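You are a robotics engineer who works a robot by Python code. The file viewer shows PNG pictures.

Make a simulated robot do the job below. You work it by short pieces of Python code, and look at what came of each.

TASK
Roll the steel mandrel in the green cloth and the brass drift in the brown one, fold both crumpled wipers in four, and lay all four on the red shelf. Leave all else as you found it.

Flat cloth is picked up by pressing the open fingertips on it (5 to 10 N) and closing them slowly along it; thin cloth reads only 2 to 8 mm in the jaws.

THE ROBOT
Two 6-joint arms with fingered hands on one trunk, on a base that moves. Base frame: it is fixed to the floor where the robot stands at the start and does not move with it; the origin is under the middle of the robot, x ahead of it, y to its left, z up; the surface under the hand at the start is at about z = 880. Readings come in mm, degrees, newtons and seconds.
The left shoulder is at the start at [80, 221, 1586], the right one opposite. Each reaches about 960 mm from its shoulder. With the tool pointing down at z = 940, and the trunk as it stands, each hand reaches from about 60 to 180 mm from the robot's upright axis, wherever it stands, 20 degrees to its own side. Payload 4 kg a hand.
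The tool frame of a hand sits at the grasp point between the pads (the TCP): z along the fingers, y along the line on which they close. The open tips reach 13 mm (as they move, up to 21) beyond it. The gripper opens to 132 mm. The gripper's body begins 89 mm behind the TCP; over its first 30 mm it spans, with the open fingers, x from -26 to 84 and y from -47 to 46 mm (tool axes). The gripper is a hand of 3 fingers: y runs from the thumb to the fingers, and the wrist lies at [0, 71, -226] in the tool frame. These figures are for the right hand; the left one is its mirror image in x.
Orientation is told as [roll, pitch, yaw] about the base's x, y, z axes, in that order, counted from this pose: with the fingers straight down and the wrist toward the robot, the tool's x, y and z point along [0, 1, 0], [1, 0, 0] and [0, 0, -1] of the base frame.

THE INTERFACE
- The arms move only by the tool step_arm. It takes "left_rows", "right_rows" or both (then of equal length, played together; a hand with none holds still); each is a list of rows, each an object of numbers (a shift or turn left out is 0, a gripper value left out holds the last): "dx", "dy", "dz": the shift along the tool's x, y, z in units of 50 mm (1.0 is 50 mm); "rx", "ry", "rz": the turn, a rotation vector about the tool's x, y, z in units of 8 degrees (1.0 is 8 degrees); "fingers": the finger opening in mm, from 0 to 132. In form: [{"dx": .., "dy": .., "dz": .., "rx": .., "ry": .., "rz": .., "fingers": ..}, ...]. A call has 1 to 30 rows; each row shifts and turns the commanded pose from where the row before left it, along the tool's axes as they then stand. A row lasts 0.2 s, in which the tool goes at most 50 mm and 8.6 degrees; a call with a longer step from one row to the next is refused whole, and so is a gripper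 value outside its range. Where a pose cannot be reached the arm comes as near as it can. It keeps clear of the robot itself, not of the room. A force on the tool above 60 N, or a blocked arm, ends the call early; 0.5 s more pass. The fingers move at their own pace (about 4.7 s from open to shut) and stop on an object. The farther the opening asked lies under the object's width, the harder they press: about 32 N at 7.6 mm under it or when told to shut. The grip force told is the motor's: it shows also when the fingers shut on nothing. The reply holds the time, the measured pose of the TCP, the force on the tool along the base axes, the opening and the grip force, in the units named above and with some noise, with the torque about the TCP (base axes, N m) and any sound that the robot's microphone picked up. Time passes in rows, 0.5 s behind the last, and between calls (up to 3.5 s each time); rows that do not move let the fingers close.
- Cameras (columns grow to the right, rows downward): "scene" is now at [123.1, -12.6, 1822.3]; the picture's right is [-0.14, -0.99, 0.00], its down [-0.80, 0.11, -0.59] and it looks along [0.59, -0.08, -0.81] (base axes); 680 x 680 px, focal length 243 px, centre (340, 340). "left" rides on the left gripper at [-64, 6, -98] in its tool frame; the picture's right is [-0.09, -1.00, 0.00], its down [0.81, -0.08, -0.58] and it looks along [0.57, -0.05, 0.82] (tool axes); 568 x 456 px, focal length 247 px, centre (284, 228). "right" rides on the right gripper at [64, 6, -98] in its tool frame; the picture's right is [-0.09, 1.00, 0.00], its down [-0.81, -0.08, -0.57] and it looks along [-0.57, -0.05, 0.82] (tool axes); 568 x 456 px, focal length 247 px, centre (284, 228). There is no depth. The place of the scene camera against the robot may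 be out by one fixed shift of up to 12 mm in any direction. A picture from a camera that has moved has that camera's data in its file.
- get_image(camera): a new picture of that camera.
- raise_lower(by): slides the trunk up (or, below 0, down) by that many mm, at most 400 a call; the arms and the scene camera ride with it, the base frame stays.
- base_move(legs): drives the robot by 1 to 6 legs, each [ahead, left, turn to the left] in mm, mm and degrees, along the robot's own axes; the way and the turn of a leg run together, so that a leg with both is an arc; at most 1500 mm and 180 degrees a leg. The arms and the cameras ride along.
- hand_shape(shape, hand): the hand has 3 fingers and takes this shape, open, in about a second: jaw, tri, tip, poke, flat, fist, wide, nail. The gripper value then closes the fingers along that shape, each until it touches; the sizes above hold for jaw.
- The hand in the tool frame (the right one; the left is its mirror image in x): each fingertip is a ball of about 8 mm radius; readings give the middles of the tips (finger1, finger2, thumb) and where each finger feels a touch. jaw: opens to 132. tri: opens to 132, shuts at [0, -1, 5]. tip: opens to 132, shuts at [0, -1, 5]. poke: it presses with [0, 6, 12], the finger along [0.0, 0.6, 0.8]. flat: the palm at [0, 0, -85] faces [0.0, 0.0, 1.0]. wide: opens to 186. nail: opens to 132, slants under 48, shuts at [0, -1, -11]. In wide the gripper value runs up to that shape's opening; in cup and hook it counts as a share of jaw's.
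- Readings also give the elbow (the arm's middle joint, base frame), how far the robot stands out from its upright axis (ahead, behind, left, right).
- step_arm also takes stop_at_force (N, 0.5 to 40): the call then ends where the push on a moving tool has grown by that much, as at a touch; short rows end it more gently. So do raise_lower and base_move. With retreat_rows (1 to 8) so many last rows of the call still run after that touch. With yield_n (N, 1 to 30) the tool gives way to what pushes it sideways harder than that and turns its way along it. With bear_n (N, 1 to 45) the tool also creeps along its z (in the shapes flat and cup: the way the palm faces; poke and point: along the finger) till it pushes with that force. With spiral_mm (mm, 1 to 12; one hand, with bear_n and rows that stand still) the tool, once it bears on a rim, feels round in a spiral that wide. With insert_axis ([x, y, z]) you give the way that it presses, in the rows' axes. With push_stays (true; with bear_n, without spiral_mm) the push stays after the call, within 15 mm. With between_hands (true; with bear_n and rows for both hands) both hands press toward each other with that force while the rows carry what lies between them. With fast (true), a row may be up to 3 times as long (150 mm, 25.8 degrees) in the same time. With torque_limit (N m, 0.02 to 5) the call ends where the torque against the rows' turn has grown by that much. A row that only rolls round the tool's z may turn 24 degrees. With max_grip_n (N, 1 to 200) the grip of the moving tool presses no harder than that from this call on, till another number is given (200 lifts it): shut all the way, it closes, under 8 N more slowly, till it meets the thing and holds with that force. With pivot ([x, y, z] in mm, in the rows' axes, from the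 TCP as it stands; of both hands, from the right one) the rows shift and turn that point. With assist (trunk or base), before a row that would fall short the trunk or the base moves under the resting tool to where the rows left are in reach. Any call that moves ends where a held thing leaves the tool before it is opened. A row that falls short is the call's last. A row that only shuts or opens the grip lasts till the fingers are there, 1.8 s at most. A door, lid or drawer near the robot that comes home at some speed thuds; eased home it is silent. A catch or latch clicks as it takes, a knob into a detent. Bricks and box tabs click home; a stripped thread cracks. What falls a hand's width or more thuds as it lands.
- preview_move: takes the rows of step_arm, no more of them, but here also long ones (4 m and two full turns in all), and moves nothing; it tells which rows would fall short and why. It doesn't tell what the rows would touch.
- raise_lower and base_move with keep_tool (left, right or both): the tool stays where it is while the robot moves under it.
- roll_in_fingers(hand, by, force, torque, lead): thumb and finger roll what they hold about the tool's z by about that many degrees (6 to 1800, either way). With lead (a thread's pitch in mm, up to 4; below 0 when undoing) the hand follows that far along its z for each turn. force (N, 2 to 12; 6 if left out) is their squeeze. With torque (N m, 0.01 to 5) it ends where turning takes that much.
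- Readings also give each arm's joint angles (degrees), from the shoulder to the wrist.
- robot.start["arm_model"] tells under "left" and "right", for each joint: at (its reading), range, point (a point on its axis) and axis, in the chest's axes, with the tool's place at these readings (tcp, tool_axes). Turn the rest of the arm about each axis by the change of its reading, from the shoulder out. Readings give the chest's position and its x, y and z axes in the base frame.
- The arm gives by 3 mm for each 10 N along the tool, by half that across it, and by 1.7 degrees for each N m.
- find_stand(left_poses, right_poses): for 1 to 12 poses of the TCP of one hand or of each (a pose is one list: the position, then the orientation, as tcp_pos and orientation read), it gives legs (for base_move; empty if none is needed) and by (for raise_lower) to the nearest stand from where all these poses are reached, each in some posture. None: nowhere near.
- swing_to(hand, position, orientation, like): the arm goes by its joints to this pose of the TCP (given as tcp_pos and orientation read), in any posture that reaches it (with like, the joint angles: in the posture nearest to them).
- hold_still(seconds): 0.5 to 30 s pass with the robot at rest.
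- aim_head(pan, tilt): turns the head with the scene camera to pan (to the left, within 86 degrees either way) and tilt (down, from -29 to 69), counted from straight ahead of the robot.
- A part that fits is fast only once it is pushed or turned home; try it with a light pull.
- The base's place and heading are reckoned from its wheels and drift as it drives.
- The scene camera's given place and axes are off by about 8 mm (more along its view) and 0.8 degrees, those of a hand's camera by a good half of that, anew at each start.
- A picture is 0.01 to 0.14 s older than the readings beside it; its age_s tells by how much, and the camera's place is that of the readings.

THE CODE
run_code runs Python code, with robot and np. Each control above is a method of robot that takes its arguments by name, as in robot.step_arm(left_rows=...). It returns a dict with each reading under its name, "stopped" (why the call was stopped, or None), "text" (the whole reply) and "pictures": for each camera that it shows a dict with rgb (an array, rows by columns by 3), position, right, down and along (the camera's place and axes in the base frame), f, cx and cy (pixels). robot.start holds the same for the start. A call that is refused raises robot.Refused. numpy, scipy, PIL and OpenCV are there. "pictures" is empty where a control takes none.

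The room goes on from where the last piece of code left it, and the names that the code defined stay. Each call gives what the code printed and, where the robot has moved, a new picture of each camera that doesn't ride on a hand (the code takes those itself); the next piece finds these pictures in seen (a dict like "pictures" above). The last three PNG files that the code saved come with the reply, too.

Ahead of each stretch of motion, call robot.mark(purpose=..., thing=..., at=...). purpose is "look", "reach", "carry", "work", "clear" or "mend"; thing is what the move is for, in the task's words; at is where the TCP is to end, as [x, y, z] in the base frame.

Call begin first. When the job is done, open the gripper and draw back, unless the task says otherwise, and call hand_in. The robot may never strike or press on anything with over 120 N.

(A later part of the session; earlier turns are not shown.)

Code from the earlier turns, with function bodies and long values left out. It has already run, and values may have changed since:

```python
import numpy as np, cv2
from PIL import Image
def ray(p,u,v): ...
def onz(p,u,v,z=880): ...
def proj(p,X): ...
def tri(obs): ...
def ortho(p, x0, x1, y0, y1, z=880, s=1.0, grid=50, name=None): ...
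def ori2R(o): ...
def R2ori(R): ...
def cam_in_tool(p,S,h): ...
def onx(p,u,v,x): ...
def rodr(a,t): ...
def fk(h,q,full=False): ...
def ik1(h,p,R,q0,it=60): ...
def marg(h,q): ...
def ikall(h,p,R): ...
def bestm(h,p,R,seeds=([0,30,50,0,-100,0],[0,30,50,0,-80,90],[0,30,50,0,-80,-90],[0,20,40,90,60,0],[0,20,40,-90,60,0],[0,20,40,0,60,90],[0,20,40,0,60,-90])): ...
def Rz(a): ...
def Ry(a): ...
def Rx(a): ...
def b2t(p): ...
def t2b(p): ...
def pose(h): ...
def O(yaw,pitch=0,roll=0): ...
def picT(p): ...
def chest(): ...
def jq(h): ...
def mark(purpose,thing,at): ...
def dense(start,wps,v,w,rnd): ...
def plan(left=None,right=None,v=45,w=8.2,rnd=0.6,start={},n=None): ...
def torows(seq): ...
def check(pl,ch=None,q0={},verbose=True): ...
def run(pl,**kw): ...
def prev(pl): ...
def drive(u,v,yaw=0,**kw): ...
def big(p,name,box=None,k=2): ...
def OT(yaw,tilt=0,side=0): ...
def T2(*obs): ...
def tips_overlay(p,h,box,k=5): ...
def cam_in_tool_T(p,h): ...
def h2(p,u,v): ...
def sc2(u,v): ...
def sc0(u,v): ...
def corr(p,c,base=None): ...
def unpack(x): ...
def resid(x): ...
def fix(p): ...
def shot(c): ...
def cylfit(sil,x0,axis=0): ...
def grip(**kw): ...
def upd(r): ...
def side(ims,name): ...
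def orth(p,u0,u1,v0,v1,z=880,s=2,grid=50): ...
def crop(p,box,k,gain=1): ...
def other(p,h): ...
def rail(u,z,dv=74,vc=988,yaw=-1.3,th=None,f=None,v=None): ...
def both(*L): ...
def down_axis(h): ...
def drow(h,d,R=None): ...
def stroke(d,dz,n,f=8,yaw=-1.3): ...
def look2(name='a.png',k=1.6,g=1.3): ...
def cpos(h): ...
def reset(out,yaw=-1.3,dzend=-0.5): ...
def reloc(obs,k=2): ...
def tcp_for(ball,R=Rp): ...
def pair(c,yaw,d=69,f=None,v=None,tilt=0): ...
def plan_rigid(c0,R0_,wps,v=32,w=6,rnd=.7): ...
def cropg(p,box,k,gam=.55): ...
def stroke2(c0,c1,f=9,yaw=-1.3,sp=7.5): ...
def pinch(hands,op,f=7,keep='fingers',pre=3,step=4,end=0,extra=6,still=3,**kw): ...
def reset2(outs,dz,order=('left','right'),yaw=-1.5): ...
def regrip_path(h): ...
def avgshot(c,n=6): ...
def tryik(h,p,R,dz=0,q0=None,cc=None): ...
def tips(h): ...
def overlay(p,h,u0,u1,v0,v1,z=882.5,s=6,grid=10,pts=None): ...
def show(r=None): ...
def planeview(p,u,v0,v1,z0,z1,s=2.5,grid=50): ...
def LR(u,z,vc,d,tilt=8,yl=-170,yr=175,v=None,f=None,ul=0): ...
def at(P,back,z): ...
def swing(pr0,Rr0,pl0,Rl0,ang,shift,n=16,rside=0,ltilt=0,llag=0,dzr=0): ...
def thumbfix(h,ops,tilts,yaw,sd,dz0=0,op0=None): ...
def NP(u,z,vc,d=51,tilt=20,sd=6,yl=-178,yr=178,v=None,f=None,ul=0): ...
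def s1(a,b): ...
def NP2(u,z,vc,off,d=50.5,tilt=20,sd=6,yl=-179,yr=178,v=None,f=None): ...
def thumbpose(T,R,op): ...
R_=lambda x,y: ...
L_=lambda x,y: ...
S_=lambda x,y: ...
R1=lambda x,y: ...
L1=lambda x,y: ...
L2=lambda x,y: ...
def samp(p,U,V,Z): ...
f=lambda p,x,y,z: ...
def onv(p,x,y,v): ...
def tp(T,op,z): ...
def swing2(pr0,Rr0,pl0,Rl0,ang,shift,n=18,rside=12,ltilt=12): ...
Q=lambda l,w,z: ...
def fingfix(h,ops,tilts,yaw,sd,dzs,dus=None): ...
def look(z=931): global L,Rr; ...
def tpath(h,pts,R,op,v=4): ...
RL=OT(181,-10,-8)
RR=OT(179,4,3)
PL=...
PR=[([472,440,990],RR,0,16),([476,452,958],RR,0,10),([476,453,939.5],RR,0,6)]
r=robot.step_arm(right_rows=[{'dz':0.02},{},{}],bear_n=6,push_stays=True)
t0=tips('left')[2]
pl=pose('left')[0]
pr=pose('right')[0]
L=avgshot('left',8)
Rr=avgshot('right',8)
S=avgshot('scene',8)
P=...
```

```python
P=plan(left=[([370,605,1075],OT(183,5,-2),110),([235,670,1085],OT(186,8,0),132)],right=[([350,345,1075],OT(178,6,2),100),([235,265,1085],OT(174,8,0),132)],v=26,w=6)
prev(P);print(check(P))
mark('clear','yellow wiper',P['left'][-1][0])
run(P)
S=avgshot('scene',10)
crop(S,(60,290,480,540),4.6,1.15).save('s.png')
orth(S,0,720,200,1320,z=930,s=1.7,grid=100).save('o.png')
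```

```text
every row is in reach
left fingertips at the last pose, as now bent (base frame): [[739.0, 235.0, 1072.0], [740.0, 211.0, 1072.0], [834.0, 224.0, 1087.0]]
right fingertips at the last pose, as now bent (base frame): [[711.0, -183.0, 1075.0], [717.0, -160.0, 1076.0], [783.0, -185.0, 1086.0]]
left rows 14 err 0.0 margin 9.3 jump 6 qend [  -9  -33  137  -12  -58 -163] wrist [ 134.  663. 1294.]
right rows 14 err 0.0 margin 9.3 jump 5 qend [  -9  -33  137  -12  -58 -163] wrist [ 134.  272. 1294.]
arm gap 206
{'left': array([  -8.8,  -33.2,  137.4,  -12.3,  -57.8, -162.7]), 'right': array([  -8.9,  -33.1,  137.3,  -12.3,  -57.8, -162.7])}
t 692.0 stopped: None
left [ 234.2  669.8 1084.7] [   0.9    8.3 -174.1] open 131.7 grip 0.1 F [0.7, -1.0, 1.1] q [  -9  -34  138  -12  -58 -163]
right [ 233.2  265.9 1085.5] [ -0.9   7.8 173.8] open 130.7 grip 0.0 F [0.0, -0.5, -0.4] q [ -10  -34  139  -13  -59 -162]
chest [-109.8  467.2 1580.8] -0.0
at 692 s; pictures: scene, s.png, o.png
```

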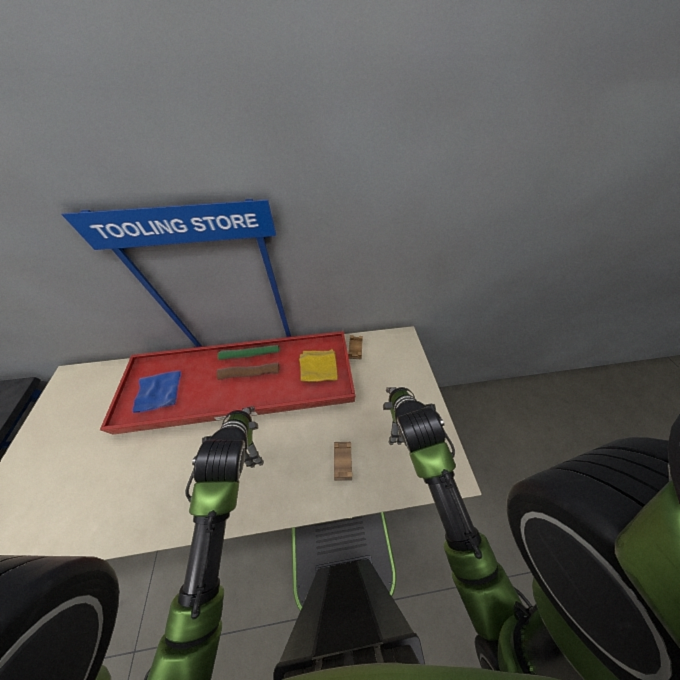

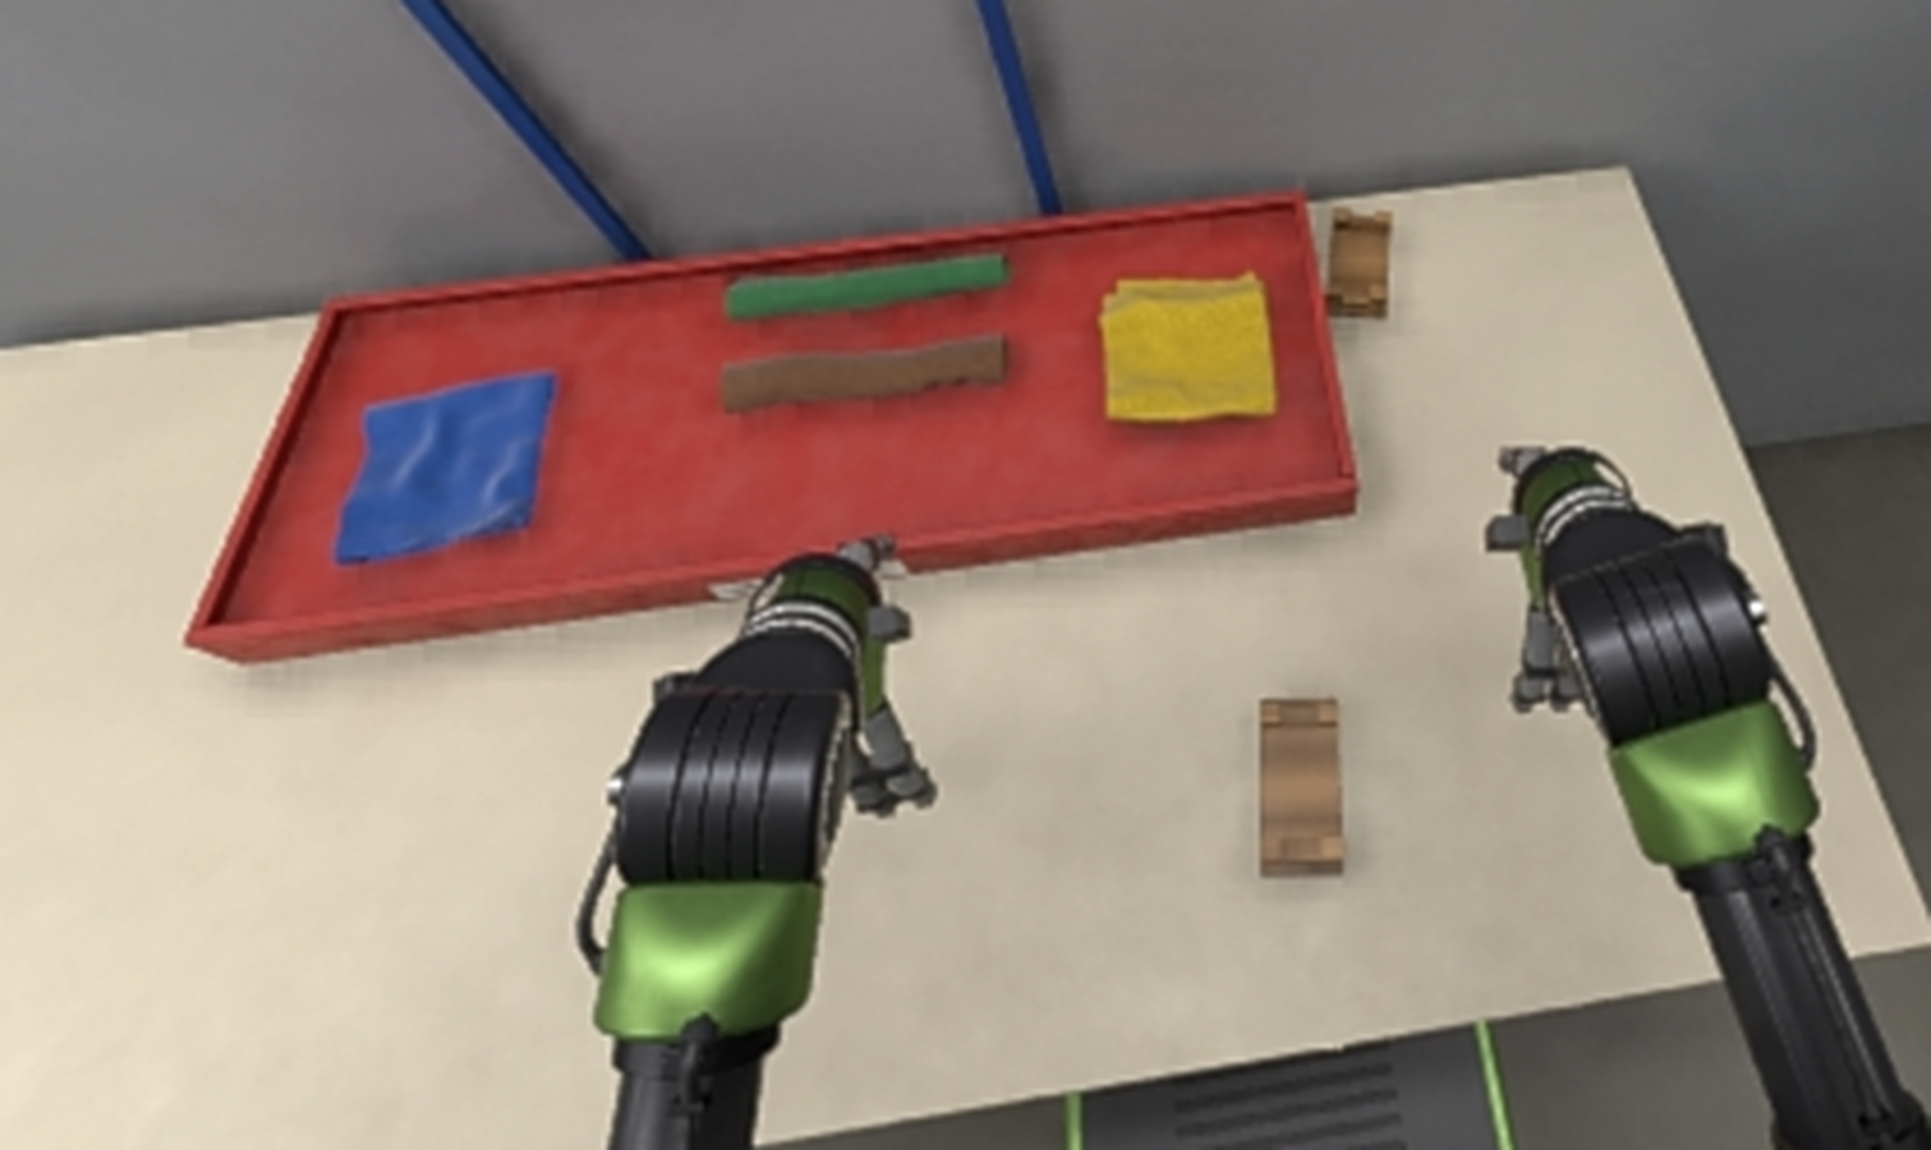

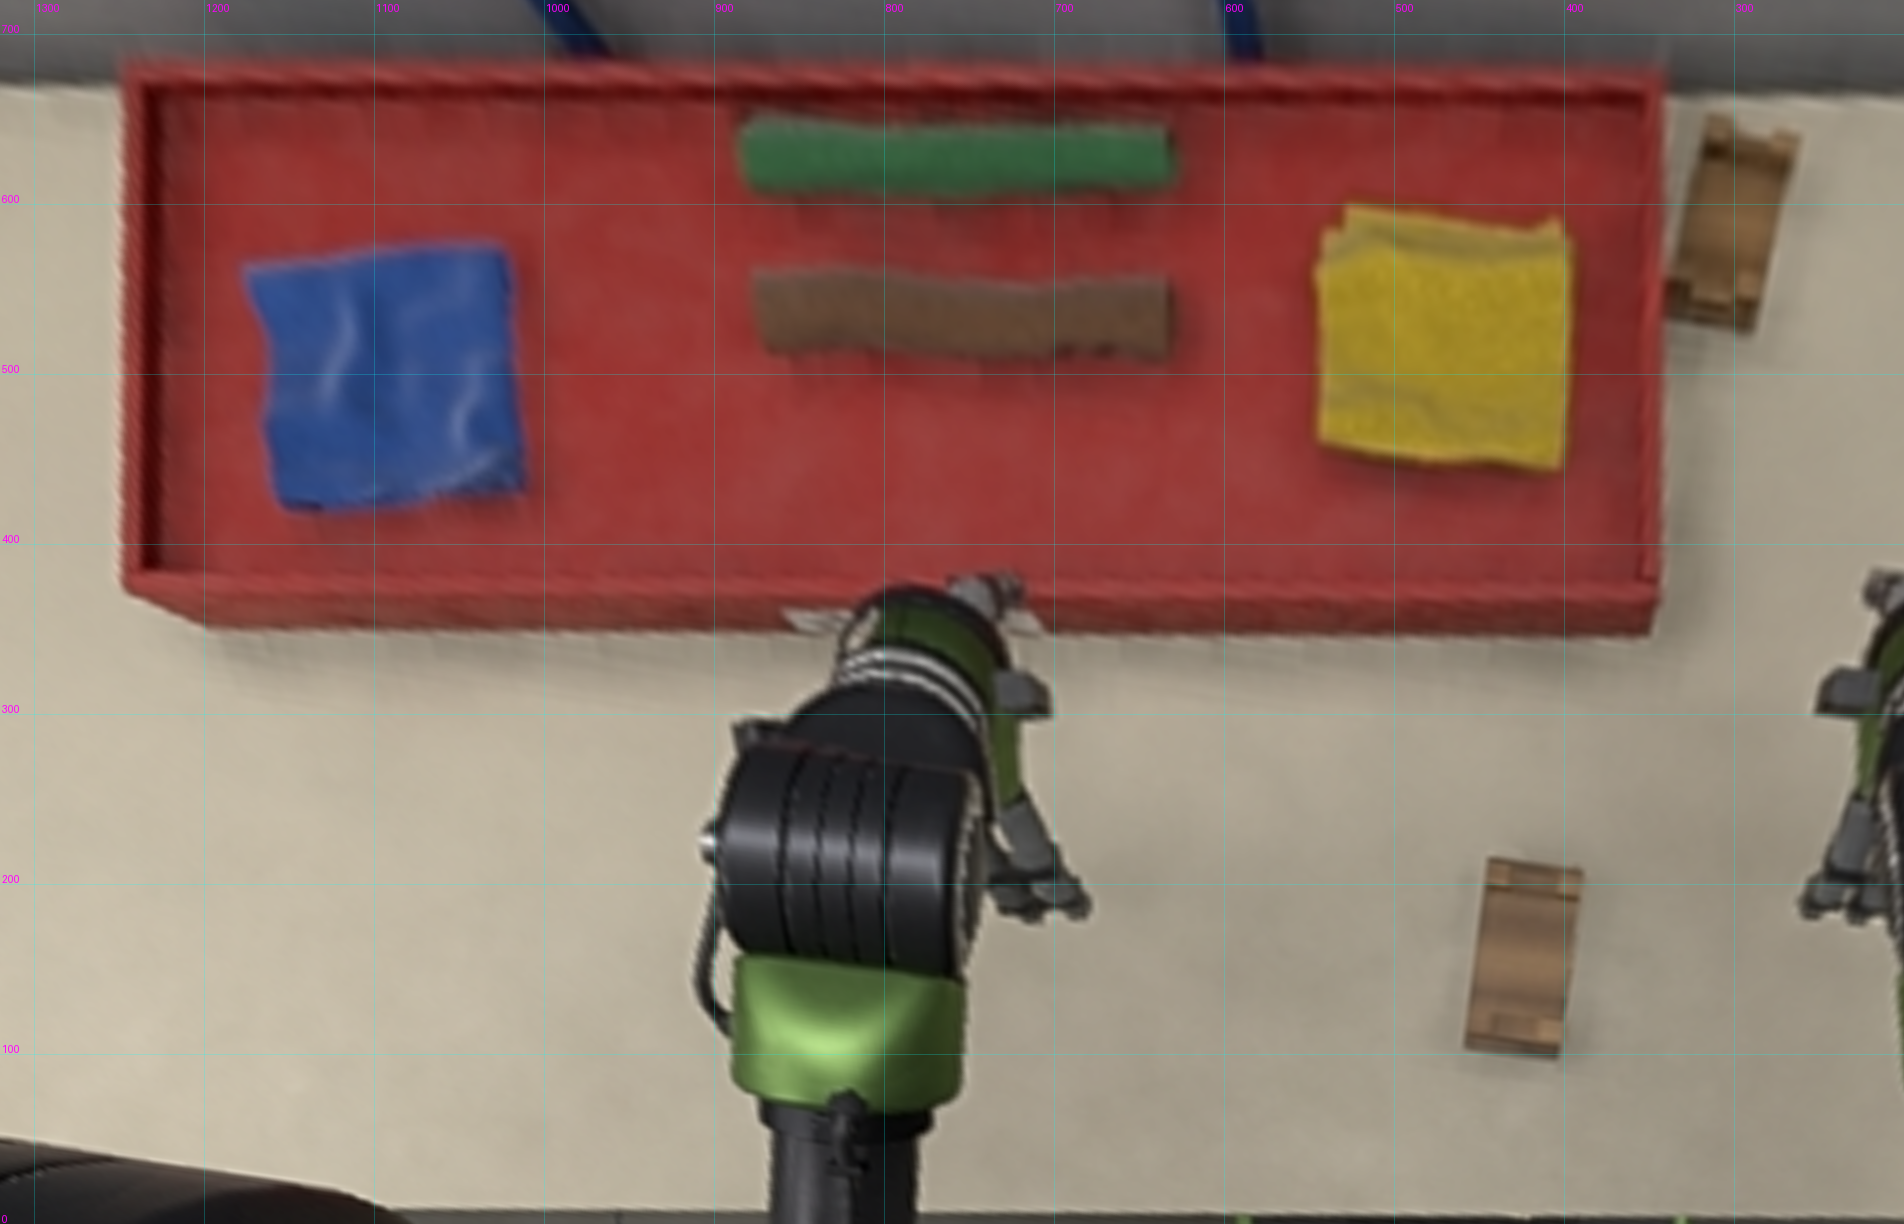

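Request:
hand_in()

```text
Handed in.
```

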